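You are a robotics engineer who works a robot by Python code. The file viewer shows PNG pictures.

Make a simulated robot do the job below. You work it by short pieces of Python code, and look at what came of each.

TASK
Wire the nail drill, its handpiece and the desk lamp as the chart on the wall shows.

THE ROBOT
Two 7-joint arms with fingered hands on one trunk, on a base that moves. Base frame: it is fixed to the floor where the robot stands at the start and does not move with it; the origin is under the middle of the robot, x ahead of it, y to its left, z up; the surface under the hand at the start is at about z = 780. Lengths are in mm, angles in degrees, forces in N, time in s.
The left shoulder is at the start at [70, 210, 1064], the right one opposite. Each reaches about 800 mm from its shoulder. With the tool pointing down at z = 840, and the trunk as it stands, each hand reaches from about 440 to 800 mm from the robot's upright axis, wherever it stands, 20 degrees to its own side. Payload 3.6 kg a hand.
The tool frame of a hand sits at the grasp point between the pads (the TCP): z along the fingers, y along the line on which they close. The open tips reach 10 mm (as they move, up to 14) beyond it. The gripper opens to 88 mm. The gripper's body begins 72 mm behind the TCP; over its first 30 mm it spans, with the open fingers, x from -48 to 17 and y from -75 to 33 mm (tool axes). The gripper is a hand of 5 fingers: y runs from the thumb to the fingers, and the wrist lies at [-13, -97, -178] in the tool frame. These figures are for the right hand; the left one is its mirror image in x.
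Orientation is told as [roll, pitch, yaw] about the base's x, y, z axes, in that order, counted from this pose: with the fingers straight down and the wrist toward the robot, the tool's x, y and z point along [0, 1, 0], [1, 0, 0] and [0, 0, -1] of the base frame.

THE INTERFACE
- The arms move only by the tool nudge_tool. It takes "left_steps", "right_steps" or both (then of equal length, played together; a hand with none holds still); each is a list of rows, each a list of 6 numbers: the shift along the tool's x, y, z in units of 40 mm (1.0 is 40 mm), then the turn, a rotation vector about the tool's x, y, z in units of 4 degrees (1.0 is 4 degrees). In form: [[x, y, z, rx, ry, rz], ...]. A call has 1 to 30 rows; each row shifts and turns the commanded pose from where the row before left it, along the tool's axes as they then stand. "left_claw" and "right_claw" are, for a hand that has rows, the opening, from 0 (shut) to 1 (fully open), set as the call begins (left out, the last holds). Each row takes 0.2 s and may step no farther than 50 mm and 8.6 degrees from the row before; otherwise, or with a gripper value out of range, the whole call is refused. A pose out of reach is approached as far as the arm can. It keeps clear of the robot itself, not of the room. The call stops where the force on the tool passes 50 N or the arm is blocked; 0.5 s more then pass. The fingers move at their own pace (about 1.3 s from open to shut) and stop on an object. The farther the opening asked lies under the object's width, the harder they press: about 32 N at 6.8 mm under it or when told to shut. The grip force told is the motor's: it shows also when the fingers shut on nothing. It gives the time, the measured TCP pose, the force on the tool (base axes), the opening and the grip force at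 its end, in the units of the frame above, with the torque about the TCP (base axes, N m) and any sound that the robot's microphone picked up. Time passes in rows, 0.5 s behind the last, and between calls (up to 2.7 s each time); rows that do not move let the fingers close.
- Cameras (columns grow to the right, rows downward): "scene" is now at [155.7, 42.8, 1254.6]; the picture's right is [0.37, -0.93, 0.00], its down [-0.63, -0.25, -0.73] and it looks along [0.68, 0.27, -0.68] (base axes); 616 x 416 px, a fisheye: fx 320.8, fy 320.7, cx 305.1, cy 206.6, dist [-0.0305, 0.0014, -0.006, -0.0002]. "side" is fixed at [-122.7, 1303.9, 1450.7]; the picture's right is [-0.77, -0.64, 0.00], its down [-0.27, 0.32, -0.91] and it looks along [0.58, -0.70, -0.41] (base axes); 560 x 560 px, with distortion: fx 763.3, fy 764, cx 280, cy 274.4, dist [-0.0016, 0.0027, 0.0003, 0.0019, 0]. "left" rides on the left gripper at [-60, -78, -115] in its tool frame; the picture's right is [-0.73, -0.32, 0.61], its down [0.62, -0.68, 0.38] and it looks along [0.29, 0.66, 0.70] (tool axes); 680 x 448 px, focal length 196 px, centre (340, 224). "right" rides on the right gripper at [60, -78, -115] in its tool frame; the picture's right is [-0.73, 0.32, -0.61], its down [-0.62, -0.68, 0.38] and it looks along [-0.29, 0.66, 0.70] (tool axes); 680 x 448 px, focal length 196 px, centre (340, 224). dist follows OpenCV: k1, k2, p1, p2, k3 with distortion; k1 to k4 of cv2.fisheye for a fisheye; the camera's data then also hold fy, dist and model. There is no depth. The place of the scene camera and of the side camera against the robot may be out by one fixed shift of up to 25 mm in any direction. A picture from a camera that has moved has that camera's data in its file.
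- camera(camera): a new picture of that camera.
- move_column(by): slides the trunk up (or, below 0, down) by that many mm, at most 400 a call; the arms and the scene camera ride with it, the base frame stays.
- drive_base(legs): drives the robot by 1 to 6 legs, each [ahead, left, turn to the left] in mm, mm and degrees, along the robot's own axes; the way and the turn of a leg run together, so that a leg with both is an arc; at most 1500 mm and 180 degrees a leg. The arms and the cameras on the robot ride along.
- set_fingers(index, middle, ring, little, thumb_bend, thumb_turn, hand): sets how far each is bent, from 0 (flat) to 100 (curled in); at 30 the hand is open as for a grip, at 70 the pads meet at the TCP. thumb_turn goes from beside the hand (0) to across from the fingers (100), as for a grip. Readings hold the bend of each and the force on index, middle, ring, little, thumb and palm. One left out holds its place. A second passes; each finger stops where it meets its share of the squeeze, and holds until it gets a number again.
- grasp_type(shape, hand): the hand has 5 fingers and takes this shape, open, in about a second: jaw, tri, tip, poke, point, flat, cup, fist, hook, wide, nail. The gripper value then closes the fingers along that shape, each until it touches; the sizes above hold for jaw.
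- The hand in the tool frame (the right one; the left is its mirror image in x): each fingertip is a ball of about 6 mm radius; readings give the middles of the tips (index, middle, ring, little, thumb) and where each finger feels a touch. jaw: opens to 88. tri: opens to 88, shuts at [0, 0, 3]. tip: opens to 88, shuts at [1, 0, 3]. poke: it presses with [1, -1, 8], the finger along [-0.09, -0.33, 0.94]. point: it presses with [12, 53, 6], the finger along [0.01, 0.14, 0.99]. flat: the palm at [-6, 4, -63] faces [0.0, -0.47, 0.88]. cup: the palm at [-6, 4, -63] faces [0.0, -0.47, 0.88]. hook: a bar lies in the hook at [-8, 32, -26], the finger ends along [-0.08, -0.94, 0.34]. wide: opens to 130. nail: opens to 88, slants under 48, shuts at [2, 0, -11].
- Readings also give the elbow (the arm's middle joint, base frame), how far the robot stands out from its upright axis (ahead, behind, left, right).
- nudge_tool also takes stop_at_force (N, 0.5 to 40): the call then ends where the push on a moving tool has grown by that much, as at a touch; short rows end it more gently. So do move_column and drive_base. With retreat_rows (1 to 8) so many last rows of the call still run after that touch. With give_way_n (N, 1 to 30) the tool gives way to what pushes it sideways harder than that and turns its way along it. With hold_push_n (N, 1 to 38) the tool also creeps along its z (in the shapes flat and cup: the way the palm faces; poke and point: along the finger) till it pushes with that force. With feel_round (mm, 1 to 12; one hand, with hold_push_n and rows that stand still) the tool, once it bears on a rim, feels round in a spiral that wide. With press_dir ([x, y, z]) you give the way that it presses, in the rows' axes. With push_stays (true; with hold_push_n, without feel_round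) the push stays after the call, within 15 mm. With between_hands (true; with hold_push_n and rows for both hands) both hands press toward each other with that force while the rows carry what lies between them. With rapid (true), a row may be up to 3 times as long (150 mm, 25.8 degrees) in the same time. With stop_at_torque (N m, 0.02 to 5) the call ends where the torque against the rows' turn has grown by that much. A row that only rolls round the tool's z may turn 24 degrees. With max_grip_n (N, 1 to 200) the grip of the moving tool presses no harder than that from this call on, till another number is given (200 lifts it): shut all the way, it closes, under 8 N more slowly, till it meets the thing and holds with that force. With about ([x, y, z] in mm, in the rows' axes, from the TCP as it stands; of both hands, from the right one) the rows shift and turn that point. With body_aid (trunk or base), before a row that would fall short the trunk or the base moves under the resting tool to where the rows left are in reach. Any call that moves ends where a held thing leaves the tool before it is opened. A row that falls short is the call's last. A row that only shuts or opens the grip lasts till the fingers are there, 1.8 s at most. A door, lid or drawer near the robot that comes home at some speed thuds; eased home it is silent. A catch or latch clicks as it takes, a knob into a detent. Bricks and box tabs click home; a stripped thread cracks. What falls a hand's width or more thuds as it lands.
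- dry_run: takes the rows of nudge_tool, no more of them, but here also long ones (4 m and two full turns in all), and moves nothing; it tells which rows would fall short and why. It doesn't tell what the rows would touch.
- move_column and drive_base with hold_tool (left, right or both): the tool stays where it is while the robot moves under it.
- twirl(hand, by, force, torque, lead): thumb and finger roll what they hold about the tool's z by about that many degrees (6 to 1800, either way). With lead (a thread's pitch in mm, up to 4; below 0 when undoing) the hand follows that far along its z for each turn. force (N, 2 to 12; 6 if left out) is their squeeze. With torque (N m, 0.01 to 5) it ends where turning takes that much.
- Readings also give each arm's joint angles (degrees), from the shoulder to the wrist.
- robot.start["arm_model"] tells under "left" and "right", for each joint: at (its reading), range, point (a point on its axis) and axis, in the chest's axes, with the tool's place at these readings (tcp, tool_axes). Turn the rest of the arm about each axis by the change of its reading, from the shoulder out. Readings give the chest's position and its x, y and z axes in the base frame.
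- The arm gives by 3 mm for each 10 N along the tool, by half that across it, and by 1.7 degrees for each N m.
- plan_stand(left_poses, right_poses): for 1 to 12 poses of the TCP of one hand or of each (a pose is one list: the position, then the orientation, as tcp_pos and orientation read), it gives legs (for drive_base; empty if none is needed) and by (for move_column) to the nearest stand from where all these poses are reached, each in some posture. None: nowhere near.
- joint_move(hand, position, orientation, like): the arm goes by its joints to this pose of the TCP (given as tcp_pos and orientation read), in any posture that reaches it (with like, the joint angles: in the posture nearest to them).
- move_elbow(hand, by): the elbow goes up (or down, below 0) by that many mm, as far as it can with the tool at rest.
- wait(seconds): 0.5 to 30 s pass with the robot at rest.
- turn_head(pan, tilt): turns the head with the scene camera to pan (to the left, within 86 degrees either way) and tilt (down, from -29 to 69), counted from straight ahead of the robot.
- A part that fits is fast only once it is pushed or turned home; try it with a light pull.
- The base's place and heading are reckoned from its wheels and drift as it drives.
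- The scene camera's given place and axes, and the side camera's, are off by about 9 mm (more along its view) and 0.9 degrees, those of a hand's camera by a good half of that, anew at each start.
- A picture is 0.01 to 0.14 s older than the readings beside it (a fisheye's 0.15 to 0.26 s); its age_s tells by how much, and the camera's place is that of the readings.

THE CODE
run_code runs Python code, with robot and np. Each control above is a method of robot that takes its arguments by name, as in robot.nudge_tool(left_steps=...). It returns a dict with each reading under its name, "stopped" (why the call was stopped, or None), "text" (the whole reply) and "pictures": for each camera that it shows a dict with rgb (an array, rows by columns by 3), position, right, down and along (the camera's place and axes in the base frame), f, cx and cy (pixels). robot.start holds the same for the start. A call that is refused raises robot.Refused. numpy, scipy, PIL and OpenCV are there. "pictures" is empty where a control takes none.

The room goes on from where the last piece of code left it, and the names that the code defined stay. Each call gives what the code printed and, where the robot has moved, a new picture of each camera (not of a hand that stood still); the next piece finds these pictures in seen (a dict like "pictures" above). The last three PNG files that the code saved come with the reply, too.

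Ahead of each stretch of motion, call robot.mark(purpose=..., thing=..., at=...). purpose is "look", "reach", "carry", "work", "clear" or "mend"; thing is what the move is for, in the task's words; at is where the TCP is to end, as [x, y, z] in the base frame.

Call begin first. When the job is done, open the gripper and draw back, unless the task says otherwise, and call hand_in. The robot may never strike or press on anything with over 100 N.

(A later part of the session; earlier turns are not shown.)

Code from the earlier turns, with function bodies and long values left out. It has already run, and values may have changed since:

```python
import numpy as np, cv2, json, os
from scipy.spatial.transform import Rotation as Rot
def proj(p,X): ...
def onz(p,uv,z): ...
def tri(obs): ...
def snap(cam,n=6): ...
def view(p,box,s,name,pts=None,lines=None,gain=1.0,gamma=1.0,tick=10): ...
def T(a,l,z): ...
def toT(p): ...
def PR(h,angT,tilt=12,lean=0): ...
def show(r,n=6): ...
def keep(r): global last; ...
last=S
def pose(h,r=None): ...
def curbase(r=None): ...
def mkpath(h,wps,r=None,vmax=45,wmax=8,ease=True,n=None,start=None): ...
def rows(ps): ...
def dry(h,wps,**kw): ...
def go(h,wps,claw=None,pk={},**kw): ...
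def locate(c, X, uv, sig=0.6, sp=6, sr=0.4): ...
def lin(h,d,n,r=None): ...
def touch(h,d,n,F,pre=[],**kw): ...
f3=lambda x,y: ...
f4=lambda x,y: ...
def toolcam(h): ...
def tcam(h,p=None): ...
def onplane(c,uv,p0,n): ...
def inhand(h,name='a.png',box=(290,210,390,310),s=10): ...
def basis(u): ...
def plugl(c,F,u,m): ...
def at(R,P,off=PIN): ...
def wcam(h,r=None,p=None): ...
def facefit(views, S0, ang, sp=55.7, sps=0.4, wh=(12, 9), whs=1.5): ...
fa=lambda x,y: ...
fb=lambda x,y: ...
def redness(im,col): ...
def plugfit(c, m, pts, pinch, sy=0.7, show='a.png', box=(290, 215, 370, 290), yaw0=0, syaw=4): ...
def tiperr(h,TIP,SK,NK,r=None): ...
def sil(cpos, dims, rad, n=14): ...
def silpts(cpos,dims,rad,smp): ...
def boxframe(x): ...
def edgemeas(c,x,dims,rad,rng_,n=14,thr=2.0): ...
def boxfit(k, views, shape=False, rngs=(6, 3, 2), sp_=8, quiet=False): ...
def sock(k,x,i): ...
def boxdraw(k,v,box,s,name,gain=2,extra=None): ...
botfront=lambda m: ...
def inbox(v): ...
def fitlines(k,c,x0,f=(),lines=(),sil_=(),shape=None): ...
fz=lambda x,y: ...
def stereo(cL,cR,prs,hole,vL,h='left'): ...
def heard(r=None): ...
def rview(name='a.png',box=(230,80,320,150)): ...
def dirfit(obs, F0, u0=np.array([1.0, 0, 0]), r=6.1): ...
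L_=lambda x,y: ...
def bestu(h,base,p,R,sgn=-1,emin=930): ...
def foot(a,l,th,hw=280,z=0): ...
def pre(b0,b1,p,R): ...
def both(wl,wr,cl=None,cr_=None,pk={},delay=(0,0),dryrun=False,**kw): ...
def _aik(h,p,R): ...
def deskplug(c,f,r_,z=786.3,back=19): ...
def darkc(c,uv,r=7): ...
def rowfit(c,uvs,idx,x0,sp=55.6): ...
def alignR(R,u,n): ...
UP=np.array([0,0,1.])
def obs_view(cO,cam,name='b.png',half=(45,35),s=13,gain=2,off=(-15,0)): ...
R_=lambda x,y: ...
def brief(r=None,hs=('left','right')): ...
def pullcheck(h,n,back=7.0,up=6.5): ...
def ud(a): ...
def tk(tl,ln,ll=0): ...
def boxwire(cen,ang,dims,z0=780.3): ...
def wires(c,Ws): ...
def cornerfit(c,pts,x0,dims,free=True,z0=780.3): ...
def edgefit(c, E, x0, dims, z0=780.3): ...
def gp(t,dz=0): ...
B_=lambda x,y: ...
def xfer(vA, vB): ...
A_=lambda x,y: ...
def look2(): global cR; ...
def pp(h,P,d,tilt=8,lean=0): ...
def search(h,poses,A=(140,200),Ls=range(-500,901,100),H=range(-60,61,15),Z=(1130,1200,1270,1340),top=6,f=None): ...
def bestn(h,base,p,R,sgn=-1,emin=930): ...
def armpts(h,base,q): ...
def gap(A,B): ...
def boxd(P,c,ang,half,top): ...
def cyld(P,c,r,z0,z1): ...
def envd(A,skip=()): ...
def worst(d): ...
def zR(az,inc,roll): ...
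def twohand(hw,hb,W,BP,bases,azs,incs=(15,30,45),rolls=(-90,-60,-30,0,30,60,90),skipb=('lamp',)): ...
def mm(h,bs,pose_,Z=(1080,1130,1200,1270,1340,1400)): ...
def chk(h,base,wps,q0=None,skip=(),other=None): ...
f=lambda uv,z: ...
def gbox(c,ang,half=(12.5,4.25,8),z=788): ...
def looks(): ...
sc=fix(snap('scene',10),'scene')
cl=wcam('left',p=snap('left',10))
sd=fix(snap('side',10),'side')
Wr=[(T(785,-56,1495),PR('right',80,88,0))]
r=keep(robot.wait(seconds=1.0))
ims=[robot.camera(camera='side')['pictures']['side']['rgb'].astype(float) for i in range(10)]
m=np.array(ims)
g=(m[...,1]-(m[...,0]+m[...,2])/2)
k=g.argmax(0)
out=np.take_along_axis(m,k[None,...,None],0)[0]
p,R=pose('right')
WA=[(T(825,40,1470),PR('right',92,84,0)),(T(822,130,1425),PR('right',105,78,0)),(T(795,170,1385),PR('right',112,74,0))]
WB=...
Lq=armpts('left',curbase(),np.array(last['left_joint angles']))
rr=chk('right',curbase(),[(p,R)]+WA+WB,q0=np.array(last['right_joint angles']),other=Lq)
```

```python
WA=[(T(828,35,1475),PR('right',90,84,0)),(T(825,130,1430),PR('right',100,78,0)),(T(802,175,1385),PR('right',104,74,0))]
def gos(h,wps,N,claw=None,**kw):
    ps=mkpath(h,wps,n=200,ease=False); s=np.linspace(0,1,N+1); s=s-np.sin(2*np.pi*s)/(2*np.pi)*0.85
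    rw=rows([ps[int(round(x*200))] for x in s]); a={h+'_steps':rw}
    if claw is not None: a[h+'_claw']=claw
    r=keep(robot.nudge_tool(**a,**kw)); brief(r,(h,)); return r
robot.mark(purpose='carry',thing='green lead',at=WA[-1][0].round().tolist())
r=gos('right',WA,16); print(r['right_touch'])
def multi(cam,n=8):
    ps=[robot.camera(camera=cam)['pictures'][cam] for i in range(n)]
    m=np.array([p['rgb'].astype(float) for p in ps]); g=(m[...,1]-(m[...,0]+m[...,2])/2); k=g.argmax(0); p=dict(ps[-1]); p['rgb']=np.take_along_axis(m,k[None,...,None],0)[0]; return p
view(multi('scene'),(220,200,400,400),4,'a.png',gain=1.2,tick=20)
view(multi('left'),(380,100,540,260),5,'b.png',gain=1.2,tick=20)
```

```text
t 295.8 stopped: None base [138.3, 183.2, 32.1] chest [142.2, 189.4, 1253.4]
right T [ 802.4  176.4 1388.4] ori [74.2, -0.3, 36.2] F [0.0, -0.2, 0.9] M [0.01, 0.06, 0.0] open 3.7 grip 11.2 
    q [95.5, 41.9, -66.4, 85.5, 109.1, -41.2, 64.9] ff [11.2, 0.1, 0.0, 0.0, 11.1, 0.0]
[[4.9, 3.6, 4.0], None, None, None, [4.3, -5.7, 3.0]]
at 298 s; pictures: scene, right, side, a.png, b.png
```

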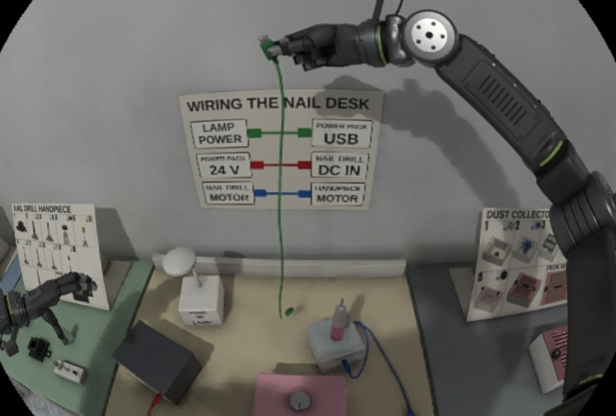

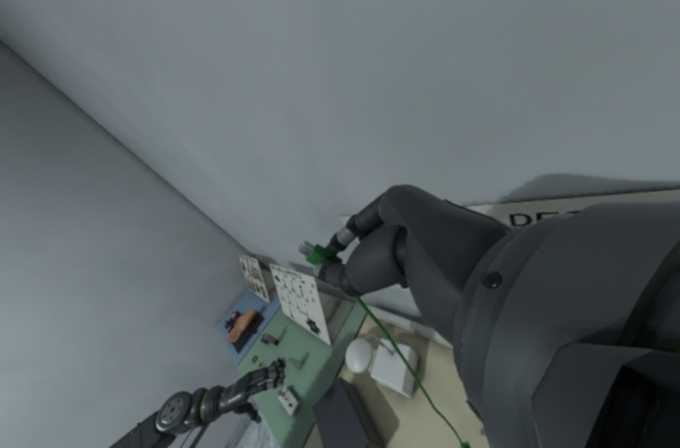

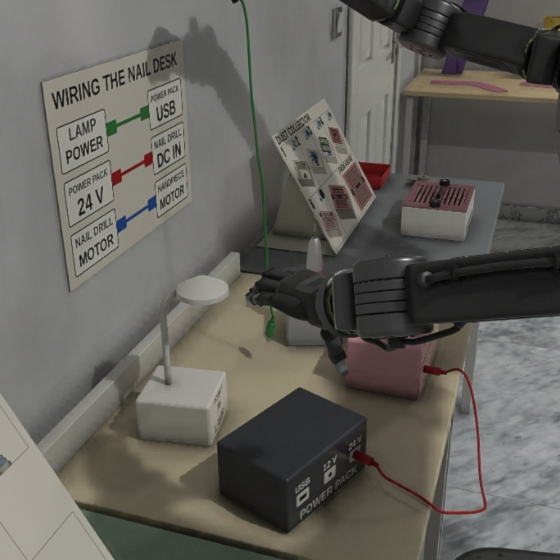

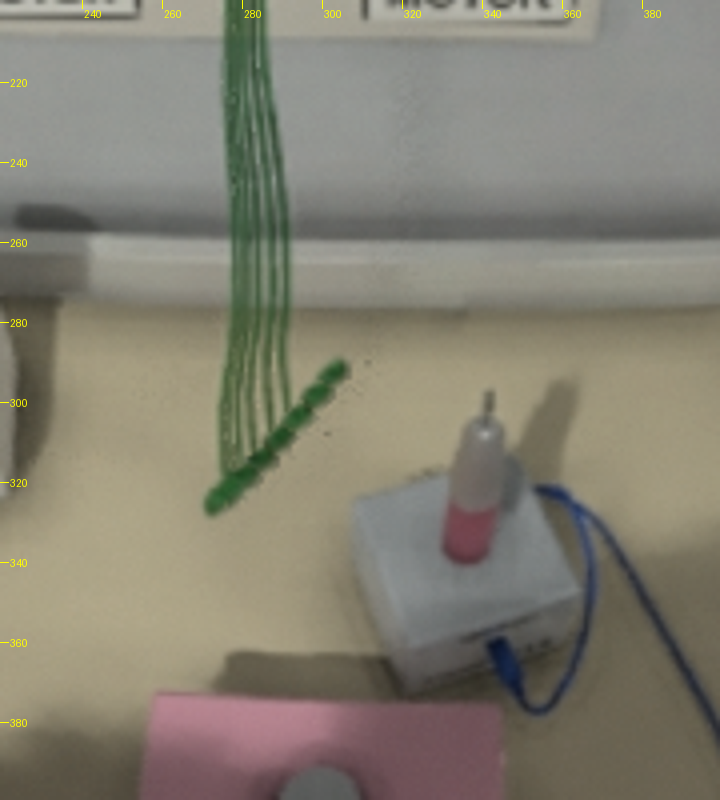

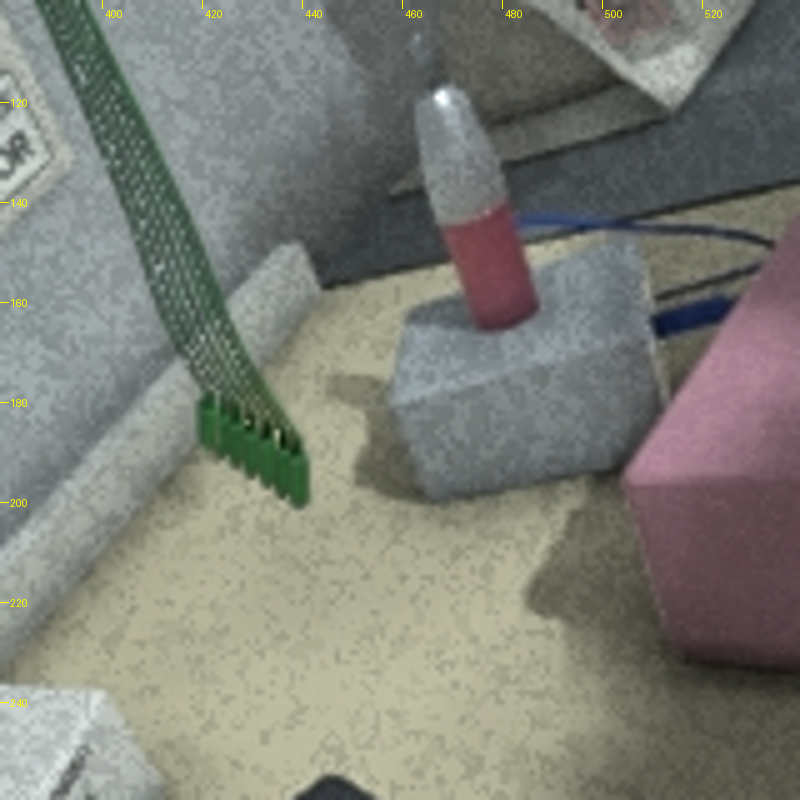

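```python
W1=[(T(792,182,1345),PR('right',105,72,0))]
W2=[(T(820,212,1295),PR('right',106,68,0)),(T(862,258,1220),PR('right',108,62,0))]
p0=pose('right')
rw=rows(mkpath('right',W1,n=9,ease=False))+rows(mkpath('right',W2,n=9,start=W1[0]))
robot.mark(purpose='carry',thing='green lead',at=W2[-1][0].round().tolist())
r=keep(robot.nudge_tool(right_steps=rw)); brief(r,('right',))
view(snap('scene'),(220,200,400,400),4,'a.png',gain=1.2,tick=20)
view(snap('left'),(370,130,500,260),6,'b.png',gain=1.2,tick=20)
view(snap('side'),(190,270,320,400),6,'c.png',gain=1.2,tick=20)
```

```text
t 301.7 stopped: None base [138.3, 183.2, 32.1] chest [141.4, 190.1, 1254.6]
right T [ 861.3  259.  1219.6] ori [62.0, 0.2, 39.7] F [0.3, -0.4, 0.2] M [-0.06, 0.0, -0.01] open 3.7 grip 10.3 
    q [83.8, 24.7, -70.4, 66.0, 105.5, -39.6, 43.0] ff [11.0, 0.1, 0.0, 0.1, 11.0, 0.0]
at 302 s; pictures: scene, right, side, a.png, b.png, c.png
```

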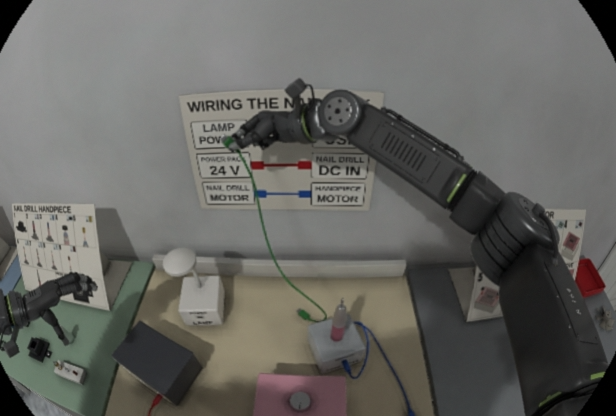

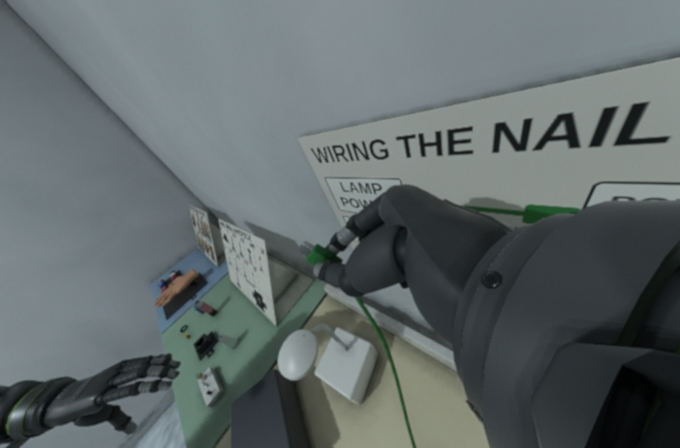

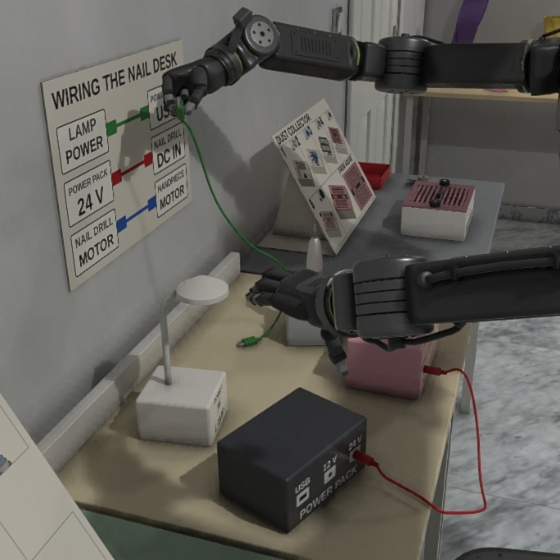

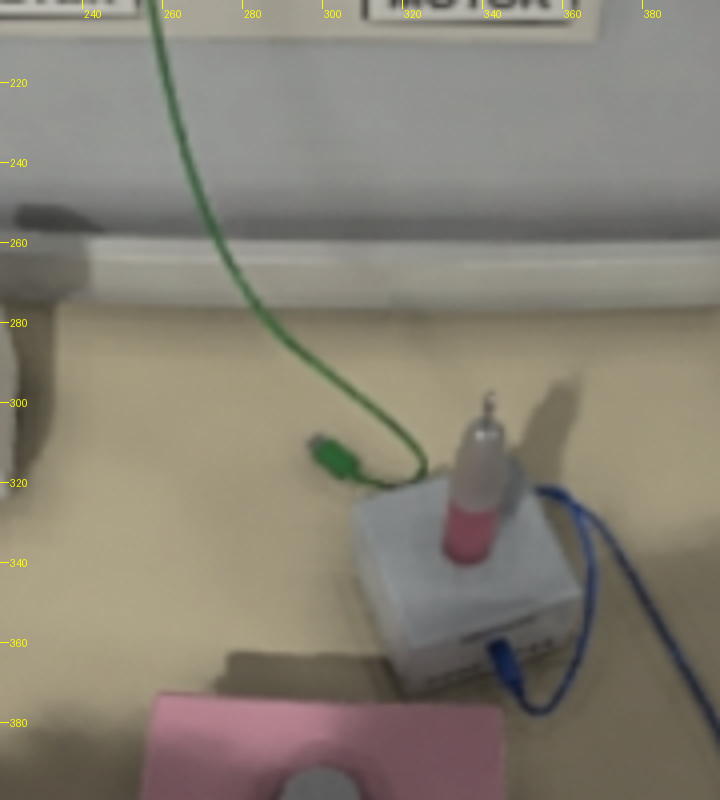

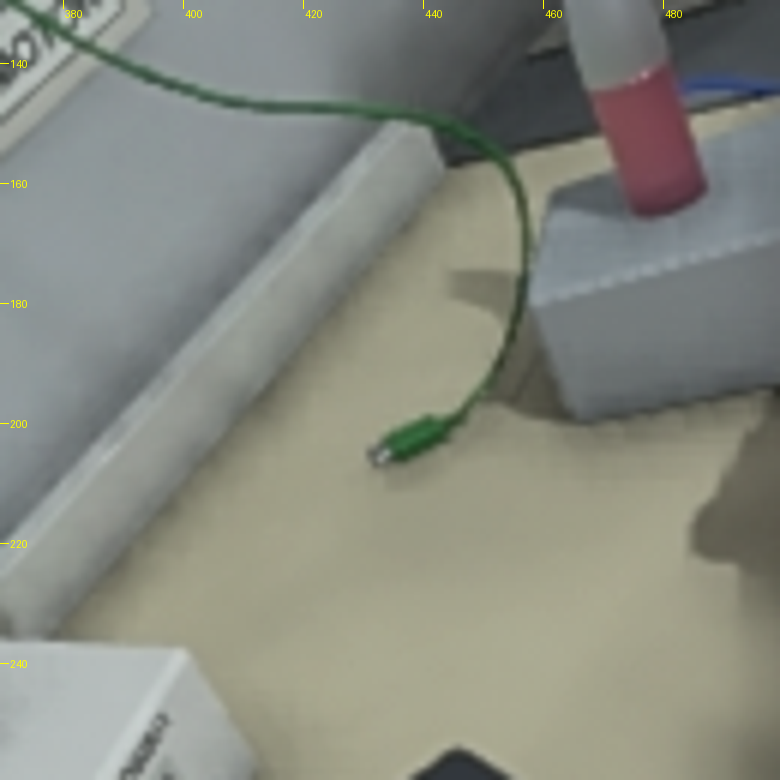

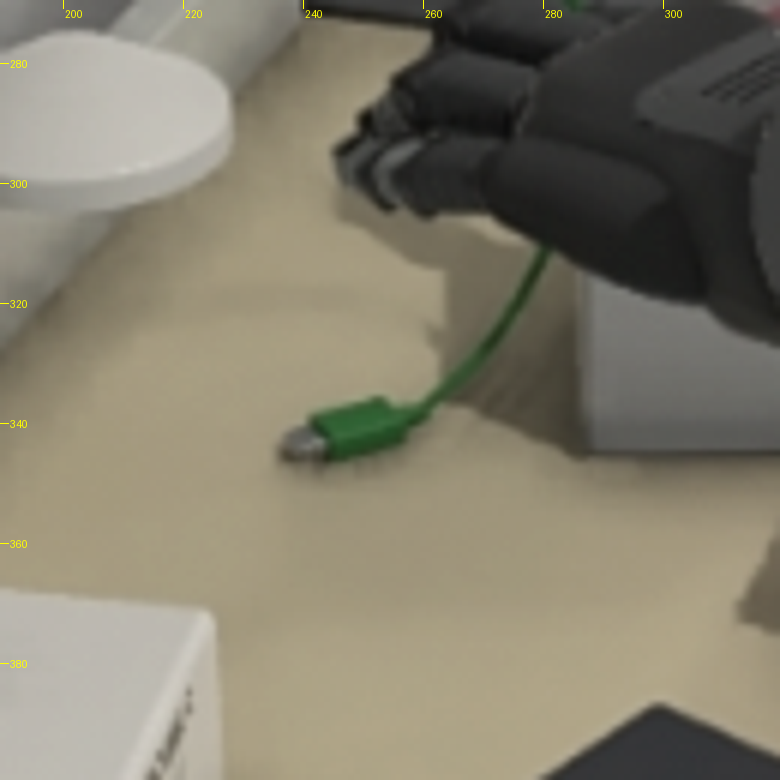

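```python
p,R=pose('right')
WB=[(T(785,300,1165),PR('right',120,55,0)),(T(700,335,1065),PR('right',145,42,0)),(T(620,325,940),PR('right',165,28,0)),(T(545,312,860),PR('right',178,18,0))]
rr=chk('right',curbase(),[(p,R)]+WB+[(T(530,312,792),PR('right',180,15,0))],q0=np.array(last['right_joint angles']),other=Lq); show(rr,6)
dry('right',WB)
```

```text
margin 34 end q [ 47  11 -88  79  73 -43 -15] {'head': (35, 0.56), 'pink': (12, 1.0), 'pack': (36, 0.96), 'desk': (15, 1.0)}
margin 33.7
[[ 91  26 -84  65 120 -34  38]
 [ 87  25 -85  75 113 -35  37]
 [ 85  18 -92  74 123 -39  12]
 [ 75  15 -91  78 110 -43   0]
 [ 64  14 -93  84  91 -42  -5]
 [ 47  11 -88  79  73 -43 -15]]
14 rows: every row is in reach
right fingertips at the last pose, as now bent (base frame): [[384.0, 496.0, 857.0], [413.0, 497.0, 904.0], [429.0, 501.0, 905.0], [438.0, 503.0, 907.0], [391.0, 481.0, 859.0]]
at 302 s; pictures: scene, side
```

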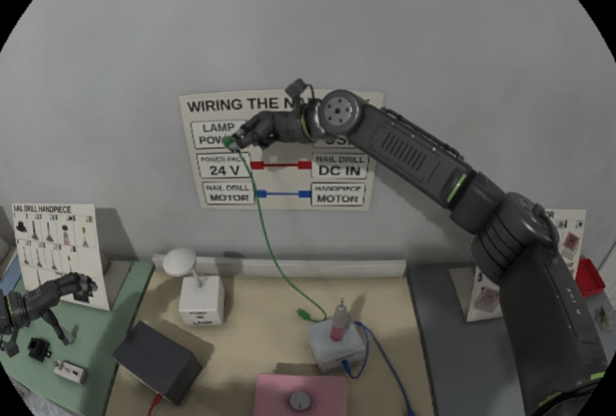

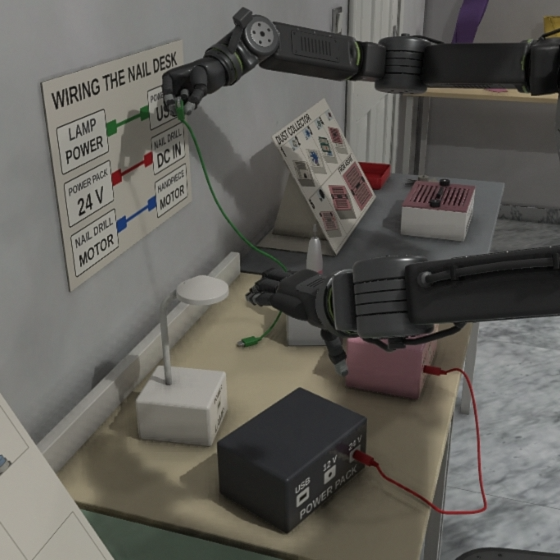

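```python
WB[2]=(T(620,330,945),PR('right',165,28,0)); WB[3]=(T(555,325,870),PR('right',178,18,0))
robot.mark(purpose='carry',thing='green lead',at=WB[-1][0].round().tolist())
r=gos('right',WB,20); print(r['right_touch'])
view(snap('scene'),(160,260,400,416),4,'a.png',gain=1.2,tick=20)
view(snap('right'),(270,200,420,330),7,'b.png',gain=1.6,gamma=.8,tick=10)
view(snap('left'),(380,130,620,300),4,'c.png',gain=1.2,tick=20)
```

```text
t 306.1 stopped: None base [138.3, 183.2, 32.1] chest [141.1, 191.2, 1254.4]
right T [557.  324.4 869.3] ori [18.0, -0.3, 109.6] F [0.1, 0.1, 0.1] M [0.0, 0.02, 0.01] open 3.8 grip 10.8 
    q [62.3, 11.3, -95.0, 84.0, 86.3, -41.4, -7.3] ff [9.9, 0.0, 0.1, 0.0, 9.9, 0.1]
[[1.7, 2.5, 3.0], None, None, None, [4.9, -7.4, 2.6]]
at 306 s; pictures: scene, right, side, a.png, b.png, c.png
```

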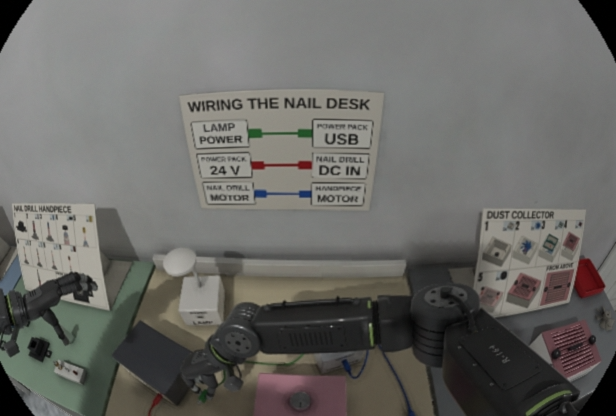

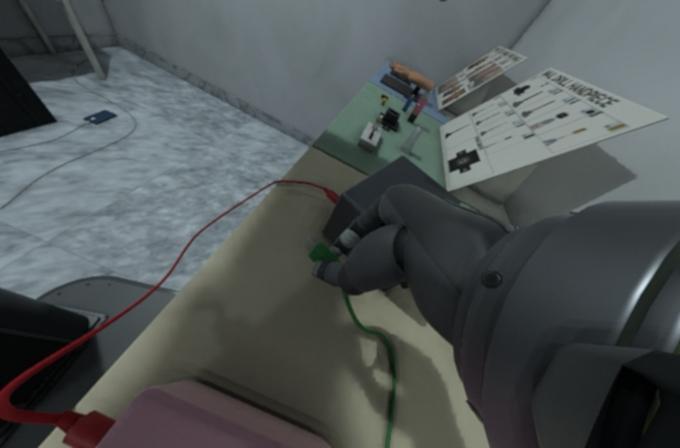

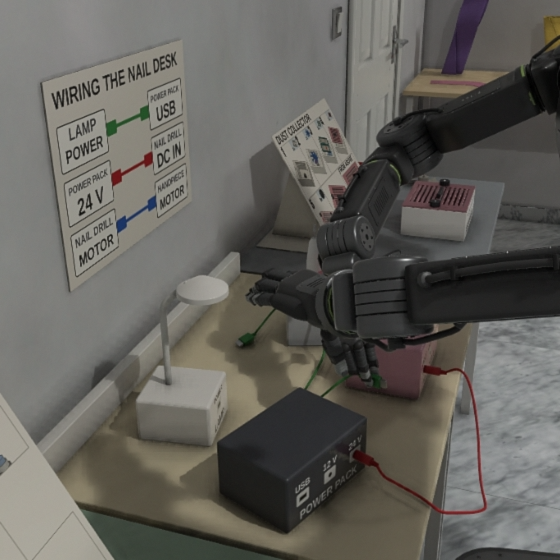

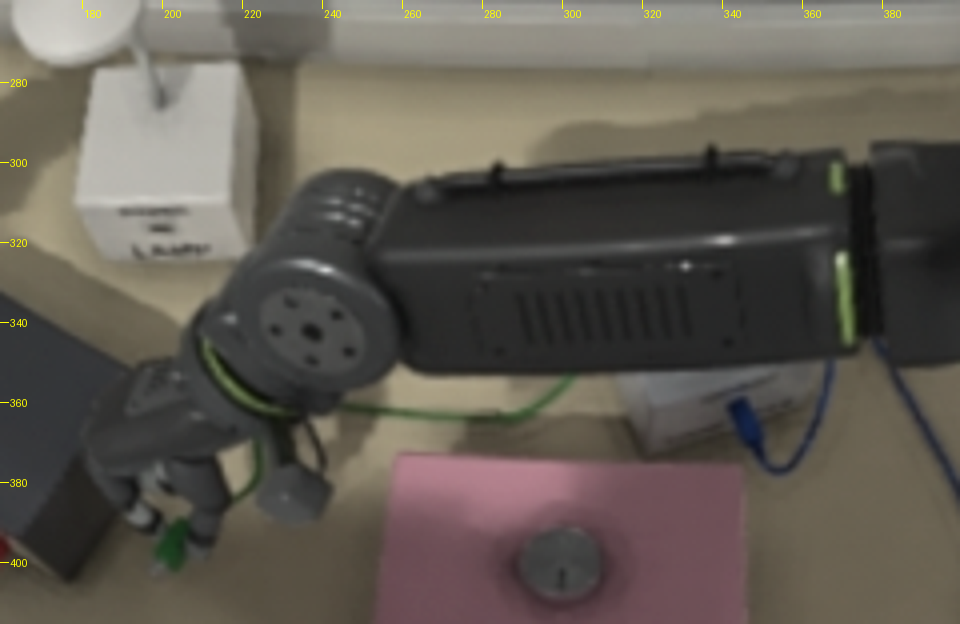

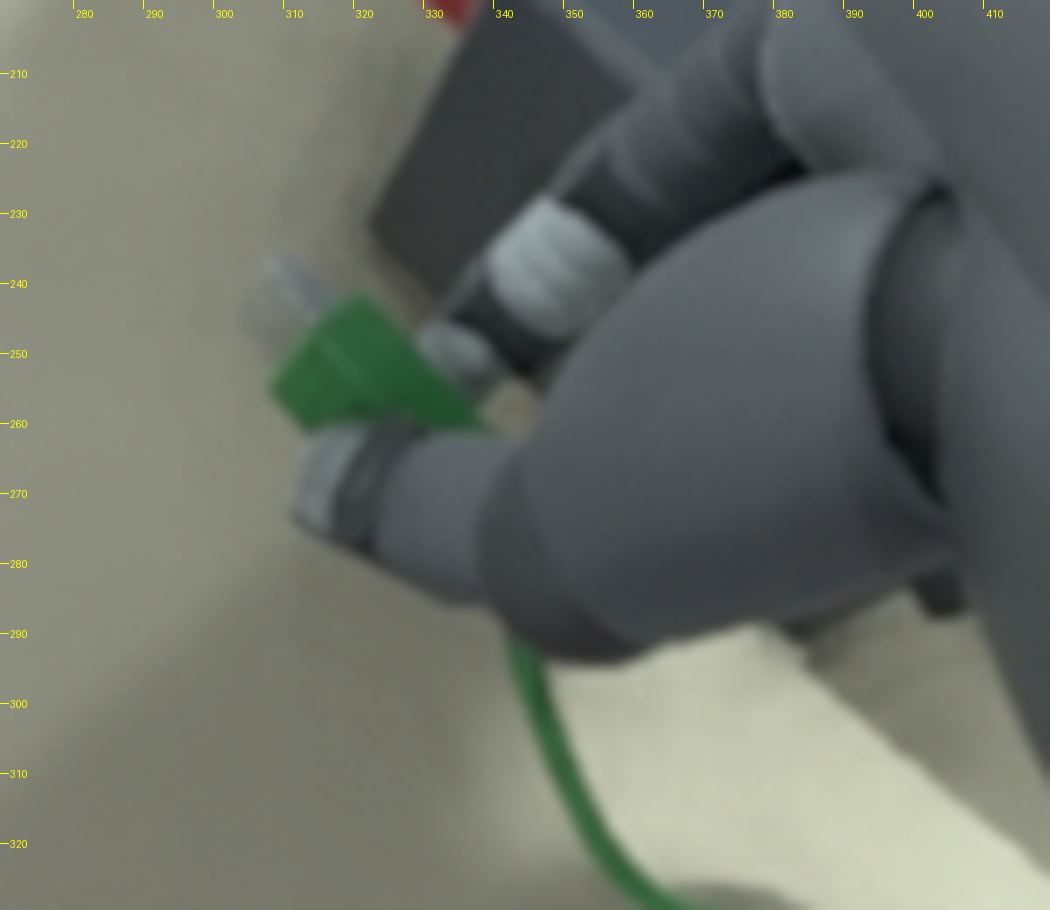

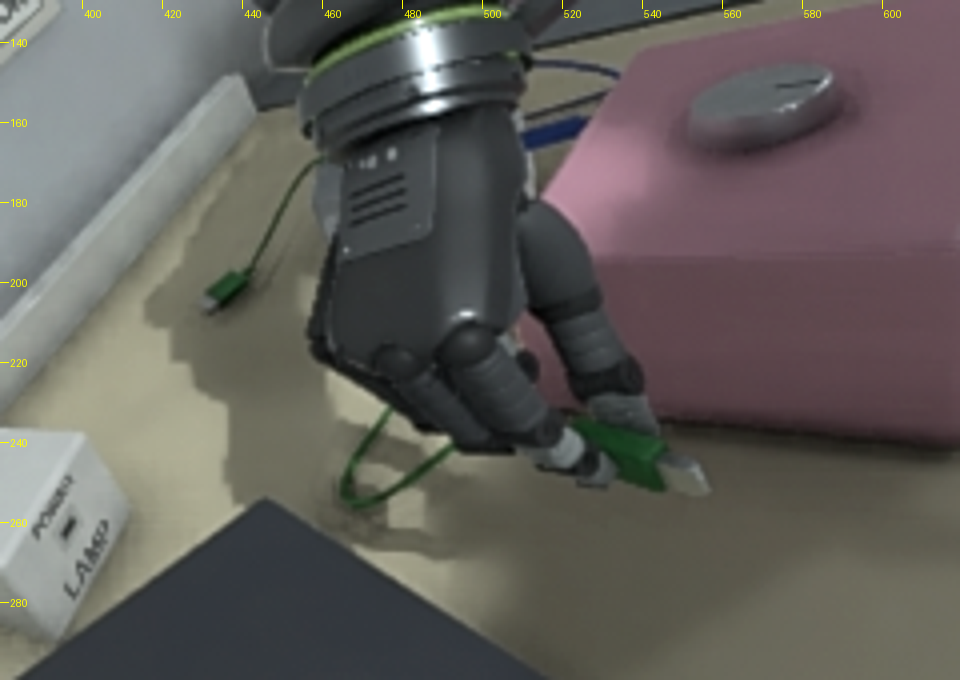

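```python
cr=wcam('right',p=snap('right',8)); cl=wcam('left',p=snap('left',8))
view(cr,(295,228,350,272),18,'a.png',gain=1.9,gamma=.8,tick=5)
view(cl,(515,225,565,262),20,'b.png',gain=1.6,gamma=.8,tick=5)
print([toT(p).round() for p in onz(cr,[(100,117),(0,208),(70,165),(135,130),(0,150),(103,80),(55,121),(0,137),(160,62),(310,146)],0)])
```

```text
[array([-917., 1041.,    0.]), array([-618.,  413.,    0.]), array([-680.,  694.,    0.]), array([-735., 1071.,    0.]), array([-903.,  619.,    0.]), array([-1226.,  1339.,     0.]), array([-982.,  881.,    0.]), array([-978.,  673.,    0.]), array([-1311.,  1865.,     0.]), array([ 129., 1800.,    0.])]
at 306 s; pictures: a.png, b.png
```

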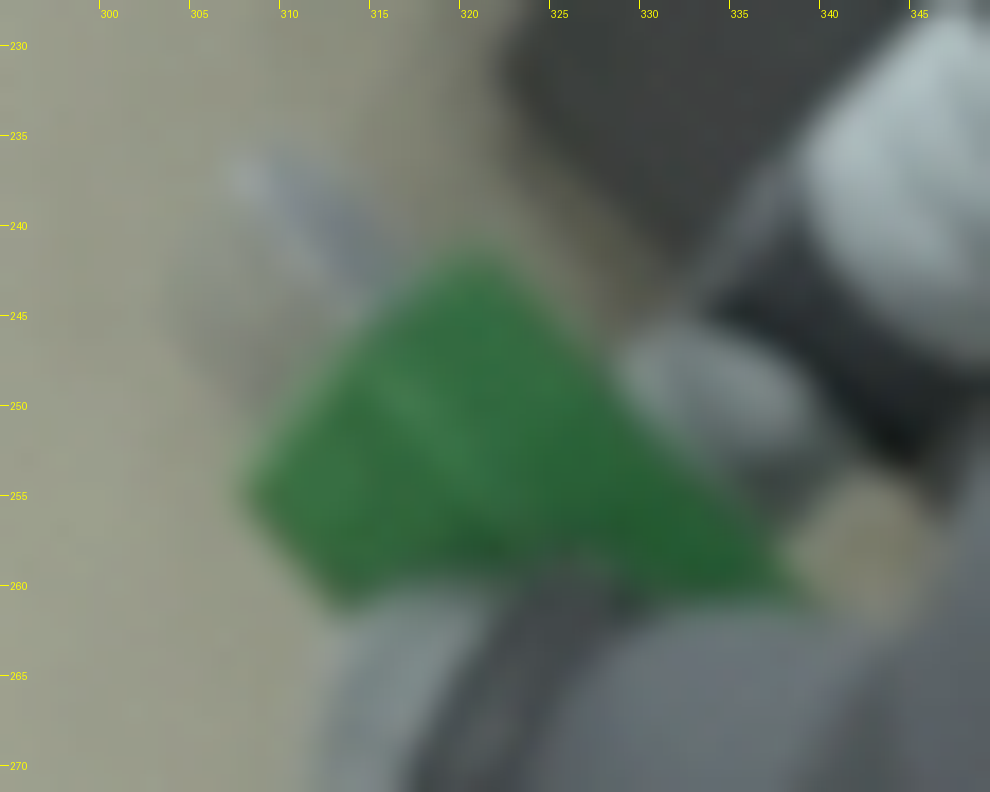

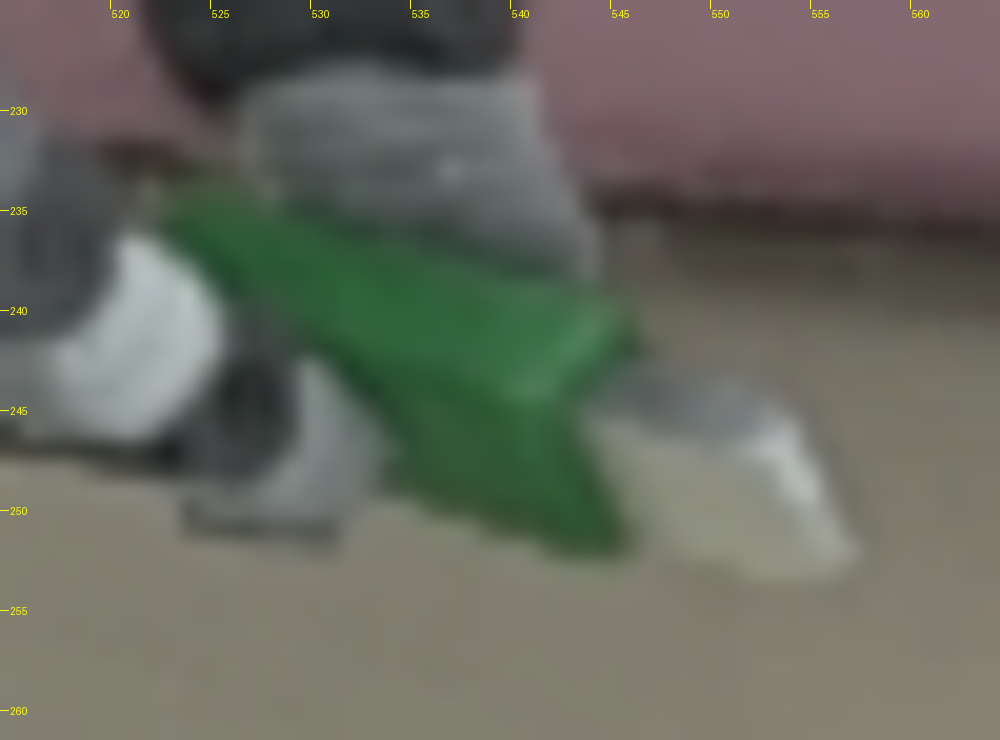

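```python
from scipy.optimize import least_squares
UD=dict(Lb=25.,w=8.,t=4.25,Ls=10.,sw=6.,st=2.3)
def upt(k,D=None):
    D=D or UD; kind,i,j=k   # kind: F body front, B body rear, S shell tip, s shell root ; i along wide axis, j along flat normal
    return np.array({'F':[0,i*D['w'],j*D['t']],'B':[-D['Lb'],i*D['w'],j*D['t']],'S':[D['Ls'],i*D['sw'],j*D['st']],'s':[0,i*D['sw'],j*D['st']]}[kind])
def uwire(O,Q,D=None):
    L=[]
    for a,b in(('F','B'),('S','s')):
        for k in(a,b): L.append(np.array([O+Q@upt((k,i,j),D) for i,j in((1,1),(1,-1),(-1,-1),(-1,1),(1,1))]))
        for i in(1,-1):
            for j in(1,-1): L.append(np.array([O+Q@upt((a,i,j),D),O+Q@upt((b,i,j),D)]))
    return L
def ufit(cams,obs,O0,Q0,free=(),offs=3.0,prior=None,sig=0.5):
    # obs: (cam index, key or (key,key), uv); cameras after the first get a free shift
    def un(x):
        D=dict(UD); 
        for n_,k in enumerate(free): D[k]=x[6+n_]
        return O0+x[:3],Rot.from_rotvec(np.radians(x[3:6])).as_matrix()@Q0,D,x[6+len(free):].reshape(-1,3)
    def res(x):
        O,Q,D,sh=un(x); r=[]
        for ci,k,uv in obs:
            s=sh[ci-1] if ci else 0
            if isinstance(k[0],str): r+=list((proj(cams[ci],O+s+Q@upt(k,D))[0]-uv)/sig)
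            else:
                a,b=proj(cams[ci],[O+s+Q@upt(k[0],D),O+s+Q@upt(k[1],D)]); d=(b-a)/np.linalg.norm(b-a); r.append((d[0]*(uv[1]-a[1])-d[1]*(uv[0]-a[0]))/sig)
        r+=list(sh.ravel()/offs)+[(D[k]-UD[k])/1.5 for k in free]
        if prior is not None: r+=list(prior(O,Q))
        return np.array(r)
    s=least_squares(res,np.r_[np.zeros(6),[UD[k] for k in free],np.zeros(3*(len(cams)-1))]); O,Q,D,sh=un(s.x)
    sd=np.sqrt(np.diag(np.linalg.inv(s.jac.T@s.jac)))
    u=toT(Q[:,0]); print('front T',toT(O).round(1),'dir %.1f pitch %.1f'%(np.degrees(np.arctan2(u[1],u[0])),np.degrees(np.arcsin(u[2]))),'wide',toT(Q[:,1]).round(2),'roll %.1f'%np.degrees(np.arcsin(Q[2,1])),{k:round(D[k],2) for k in free},'shift',sh.round(1),'sd',sd[:6].round(1),'rms',np.sqrt(np.mean(s.fun**2)).round(2))
    return O,Q,D,sh
p,R=pose('right')
u0=ud(175); Q0=np.c_[u0,UP,np.cross(u0,UP)]   # j=+1: to the plug's right = index side
obs=[(0,('F',1,1),(321.3,240.8)),(0,('F',1,-1),(314,247)),(0,('F',-1,-1),(307.3,255)),(0,(('F',1,1),('B',1,1)),(330,250)),(0,(('F',1,1),('B',1,1)),(339,260)),(0,(('F',-1,-1),('B',-1,-1)),(313,261.5)),
(0,('S',1,1),(309.8,235.3)),(0,('S',1,-1),(306.5,237.5)),(0,('S',-1,-1),(303.5,244)),
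(1,('F',1,-1),(546.5,239.8)),(1,('F',1,1),(541.5,245)),(1,('F',-1,1),(546.3,252.3)),(1,('B',1,-1),(524,233.7)),(1,('S',1,-1),(554,244.3)),(1,('S',1,1),(552.5,247.5)),(1,('S',-1,1),(555,253.5)),(1,('S',-1,-1),(557.5,252))]
O,Q,D,sh=ufit([cr,cl],obs,p+u0*15,Q0,free=('Lb','w','t','Ls','sw','st'),prior=lambda O,Q:[(Q[:,2]@(p+R@[7,-4,2.8]-O))/1.5])
print('tool',(R.T@(O-p)).round(1),(R.T@Q).round(2))
view(cr,(295,228,350,272),18,'a.png',gain=1.9,gamma=.8,tick=5,lines=[proj(cr,x) for x in uwire(O,Q,D)])
view(cl,(515,225,565,262),20,'b.png',gain=1.6,gamma=.8,tick=5,lines=[proj(cl,x+sh[0]) for x in uwire(O,Q,D)])
```

```text
front T [537.  327.3 872. ] dir 158.7 pitch 5.5 wide [0.11 0.02 0.99] roll 83.4 {'Lb': np.float64(25.73), 'w': np.float64(7.48), 't': np.float64(4.1), 'Ls': np.float64(8.85), 'sw': np.float64(5.41), 'st': np.float64(1.63)} shift [[ 2.2  4.6 -2.1]] sd [0.4 1.  1.7 1.5 1.1 0.8] rms 0.8
tool [20.   2.1  3.7] [[ 0.92  0.2  -0.33]
 [ 0.33  0.03  0.94]
 [ 0.2  -0.98 -0.03]]
at 306 s; pictures: a.png, b.png
```

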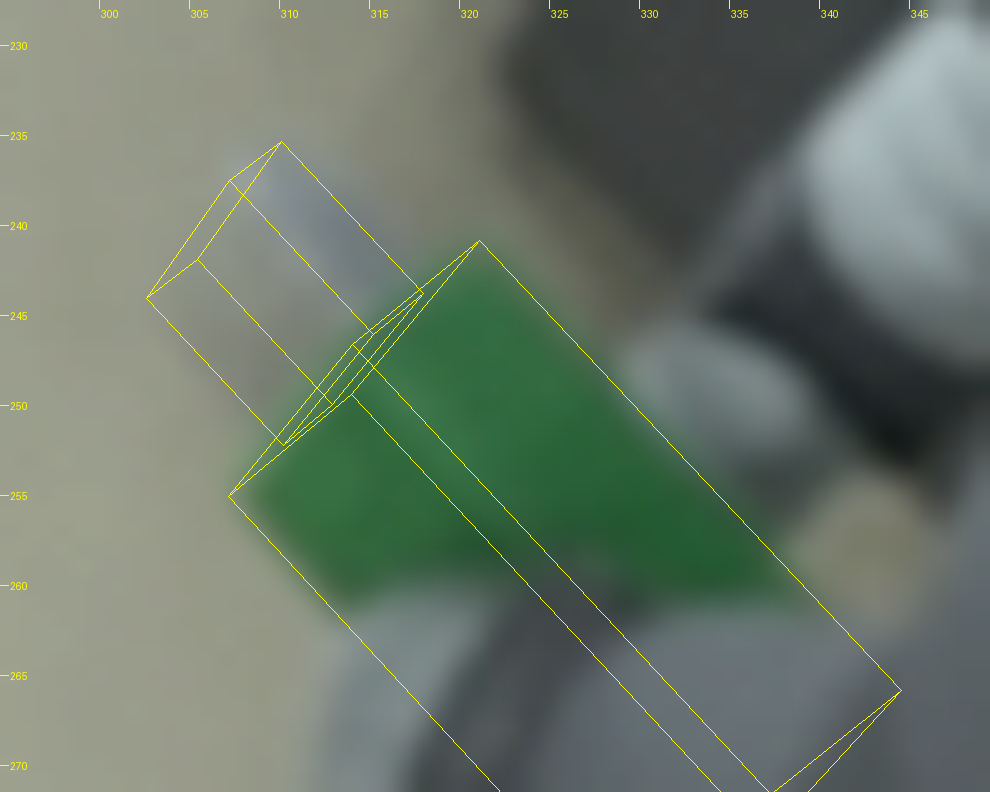

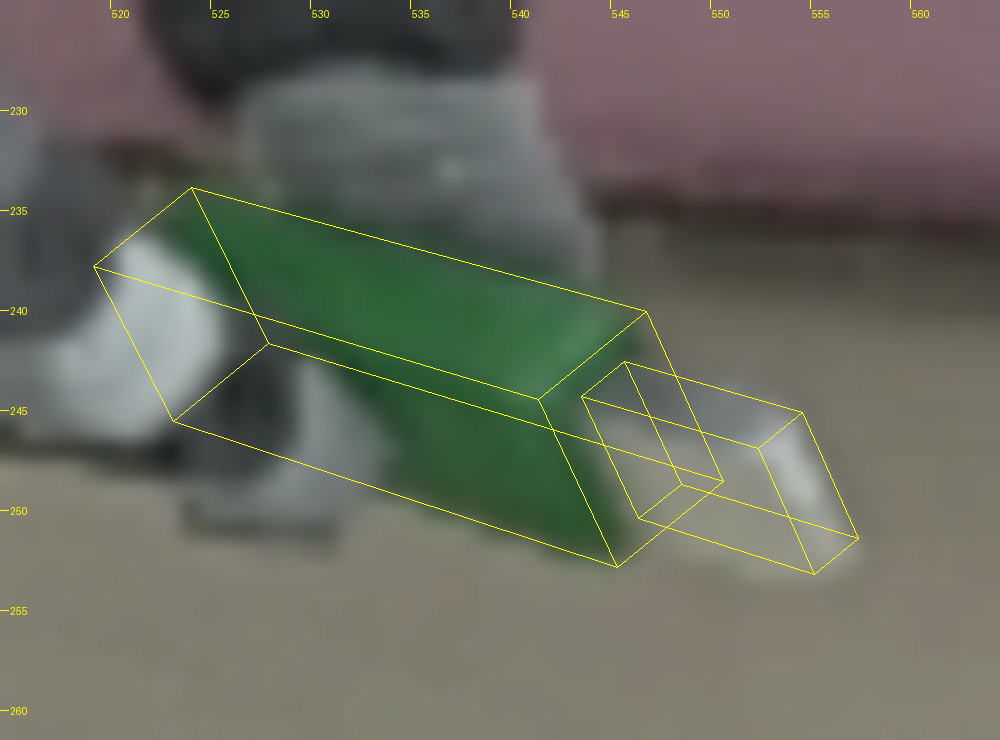

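```python
UD.update(Lb=25.7,w=7.5,t=4.1,Ls=8.9,sw=5.4,st=1.65)
Ct=R.T@(O-Q[:,0]*13-p); ut=R.T@Q[:,0]
Rs=PR('right',203,12.5,0); print(toT(Rs@ut))
G=at(Rs,T(535,327,787.8),Ct)
Wr=[(G[0]+UP*7,Rs)]
chk('right',curbase(),[(p,R),G],q0=np.array(last['right_joint angles']),other=Lq)
robot.mark(purpose='carry',thing='green USB plug, down on the desk to turn it flat',at=G[0].round().tolist())
r=go('right',Wr,pk=dict(vmax=22,wmax=7))
r=touch('right',-UP*12,8,2.0); print(toT(G[0]))
view(snap('right'),(270,200,420,330),7,'a.png',gain=1.6,gamma=.8,tick=10)
```

```text
[-1.   -0.07  0.  ]
margin 22 end q [ 52  -1 -91  59  96 -53 -52] {'pink': (23, 1.0), 'pack': (9, 1.0), 'desk': (10, 1.0)}
t 307.9 stopped: None base [138.3, 183.2, 32.1] chest [141.0, 191.4, 1254.4]
right T [540.3 330.1 794.5] ori [12.4, 0.2, 135.0] F [0.3, 0.9, 0.1] M [0.03, -0.04, 0.01] open 4.3 grip 11.3 
    q [54.2, -0.4, -93.3, 61.4, 96.9, -51.7, -50.2] ff [10.3, 0.1, 0.1, 0.0, 10.3, 0.0]
t 309.3 stopped: stopped in row 5 (right hand): the force on the tool changed by as much as was asked; the commanded pose now lies on the row's line, as far along as the tool got base [138.3, 183.2, 32.1] chest [141.1, 191.5, 1254.3]
right T [540.7 331.3 791.5] ori [12.4, 0.2, 135.0] F [-1.0, 0.5, 0.6] M [-0.02, 0.0, -0.01] open 4.7 grip 10.8 
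    q [53.8, -0.7, -93.1, 60.5, 96.8, -51.7, -50.8] ff [10.6, 0.1, 0.0, 0.1, 10.7, 0.0]
[541.57 332.09 787.12]
at 309 s; pictures: scene, right, side, a.png
```

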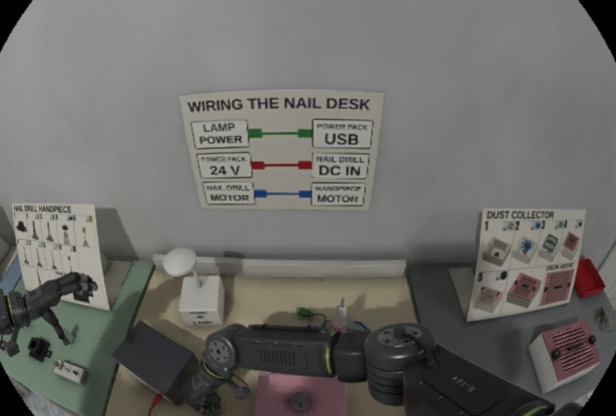

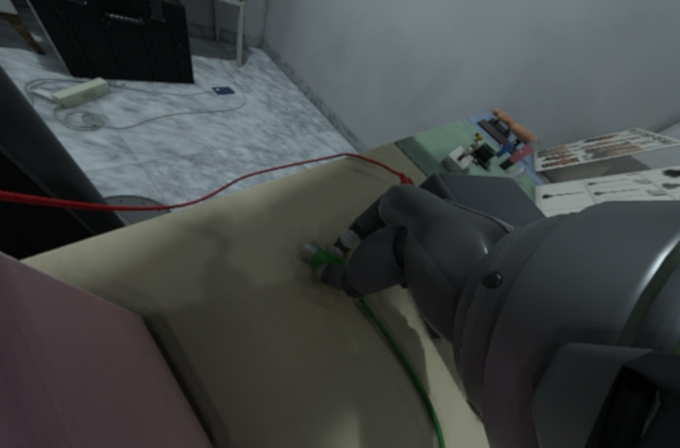

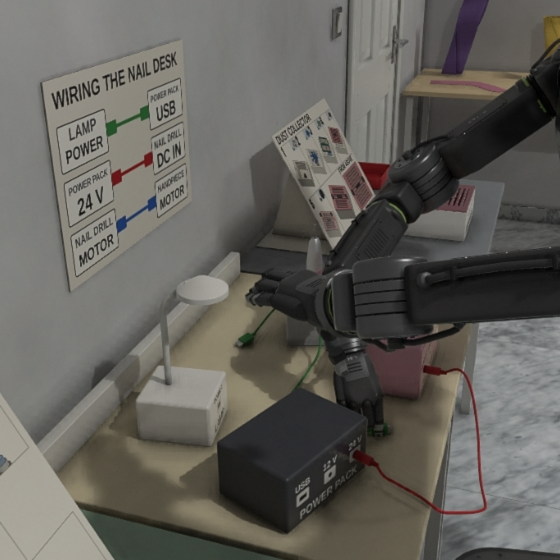

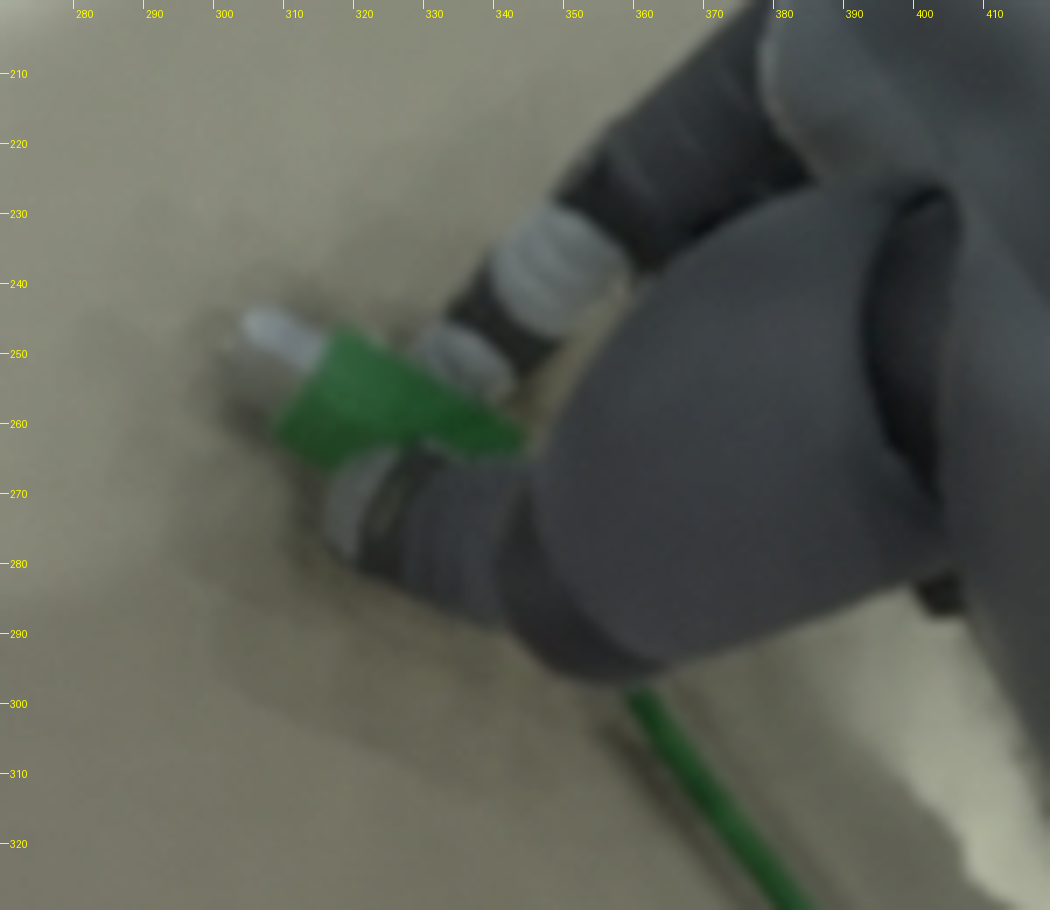

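```python
p,R=pose('right'); s=-R[:,1].copy(); s[2]=0; s/=np.linalg.norm(s)
steps=[UP*1.0+s*1.5,UP*2.0+s*4,UP*0.5+s*4,UP*1.0+s*4,UP*1.5+s*3.5,UP*8+s*1,UP*16,UP*14]
rw=[np.r_[R.T@d/40,0,0,0].tolist() for d in steps]
robot.mark(purpose='work',thing='green USB plug, tip it flat',at=(p+sum(steps)).round().tolist())
r=keep(robot.nudge_tool(right_steps=rw,right_claw=0.27)); brief(r,('right',))
view(snap('right'),(270,200,420,330),7,'a.png',gain=1.6,gamma=.8,tick=10)
```

```text
t 311.4 stopped: None base [138.3, 183.2, 32.1] chest [141.1, 191.3, 1254.4]
right T [548.6 314.6 835.5] ori [12.3, 0.3, 135.0] F [-0.2, -0.6, 0.5] M [0.02, -0.01, 0.0] open 23.0 grip 0.2 
    q [57.9, 5.4, -91.8, 72.2, 95.3, -54.0, -43.6] ff [0.1, 0.0, 0.1, 0.1, 0.0, 0.1]
at 311 s; pictures: scene, right, side, a.png
```

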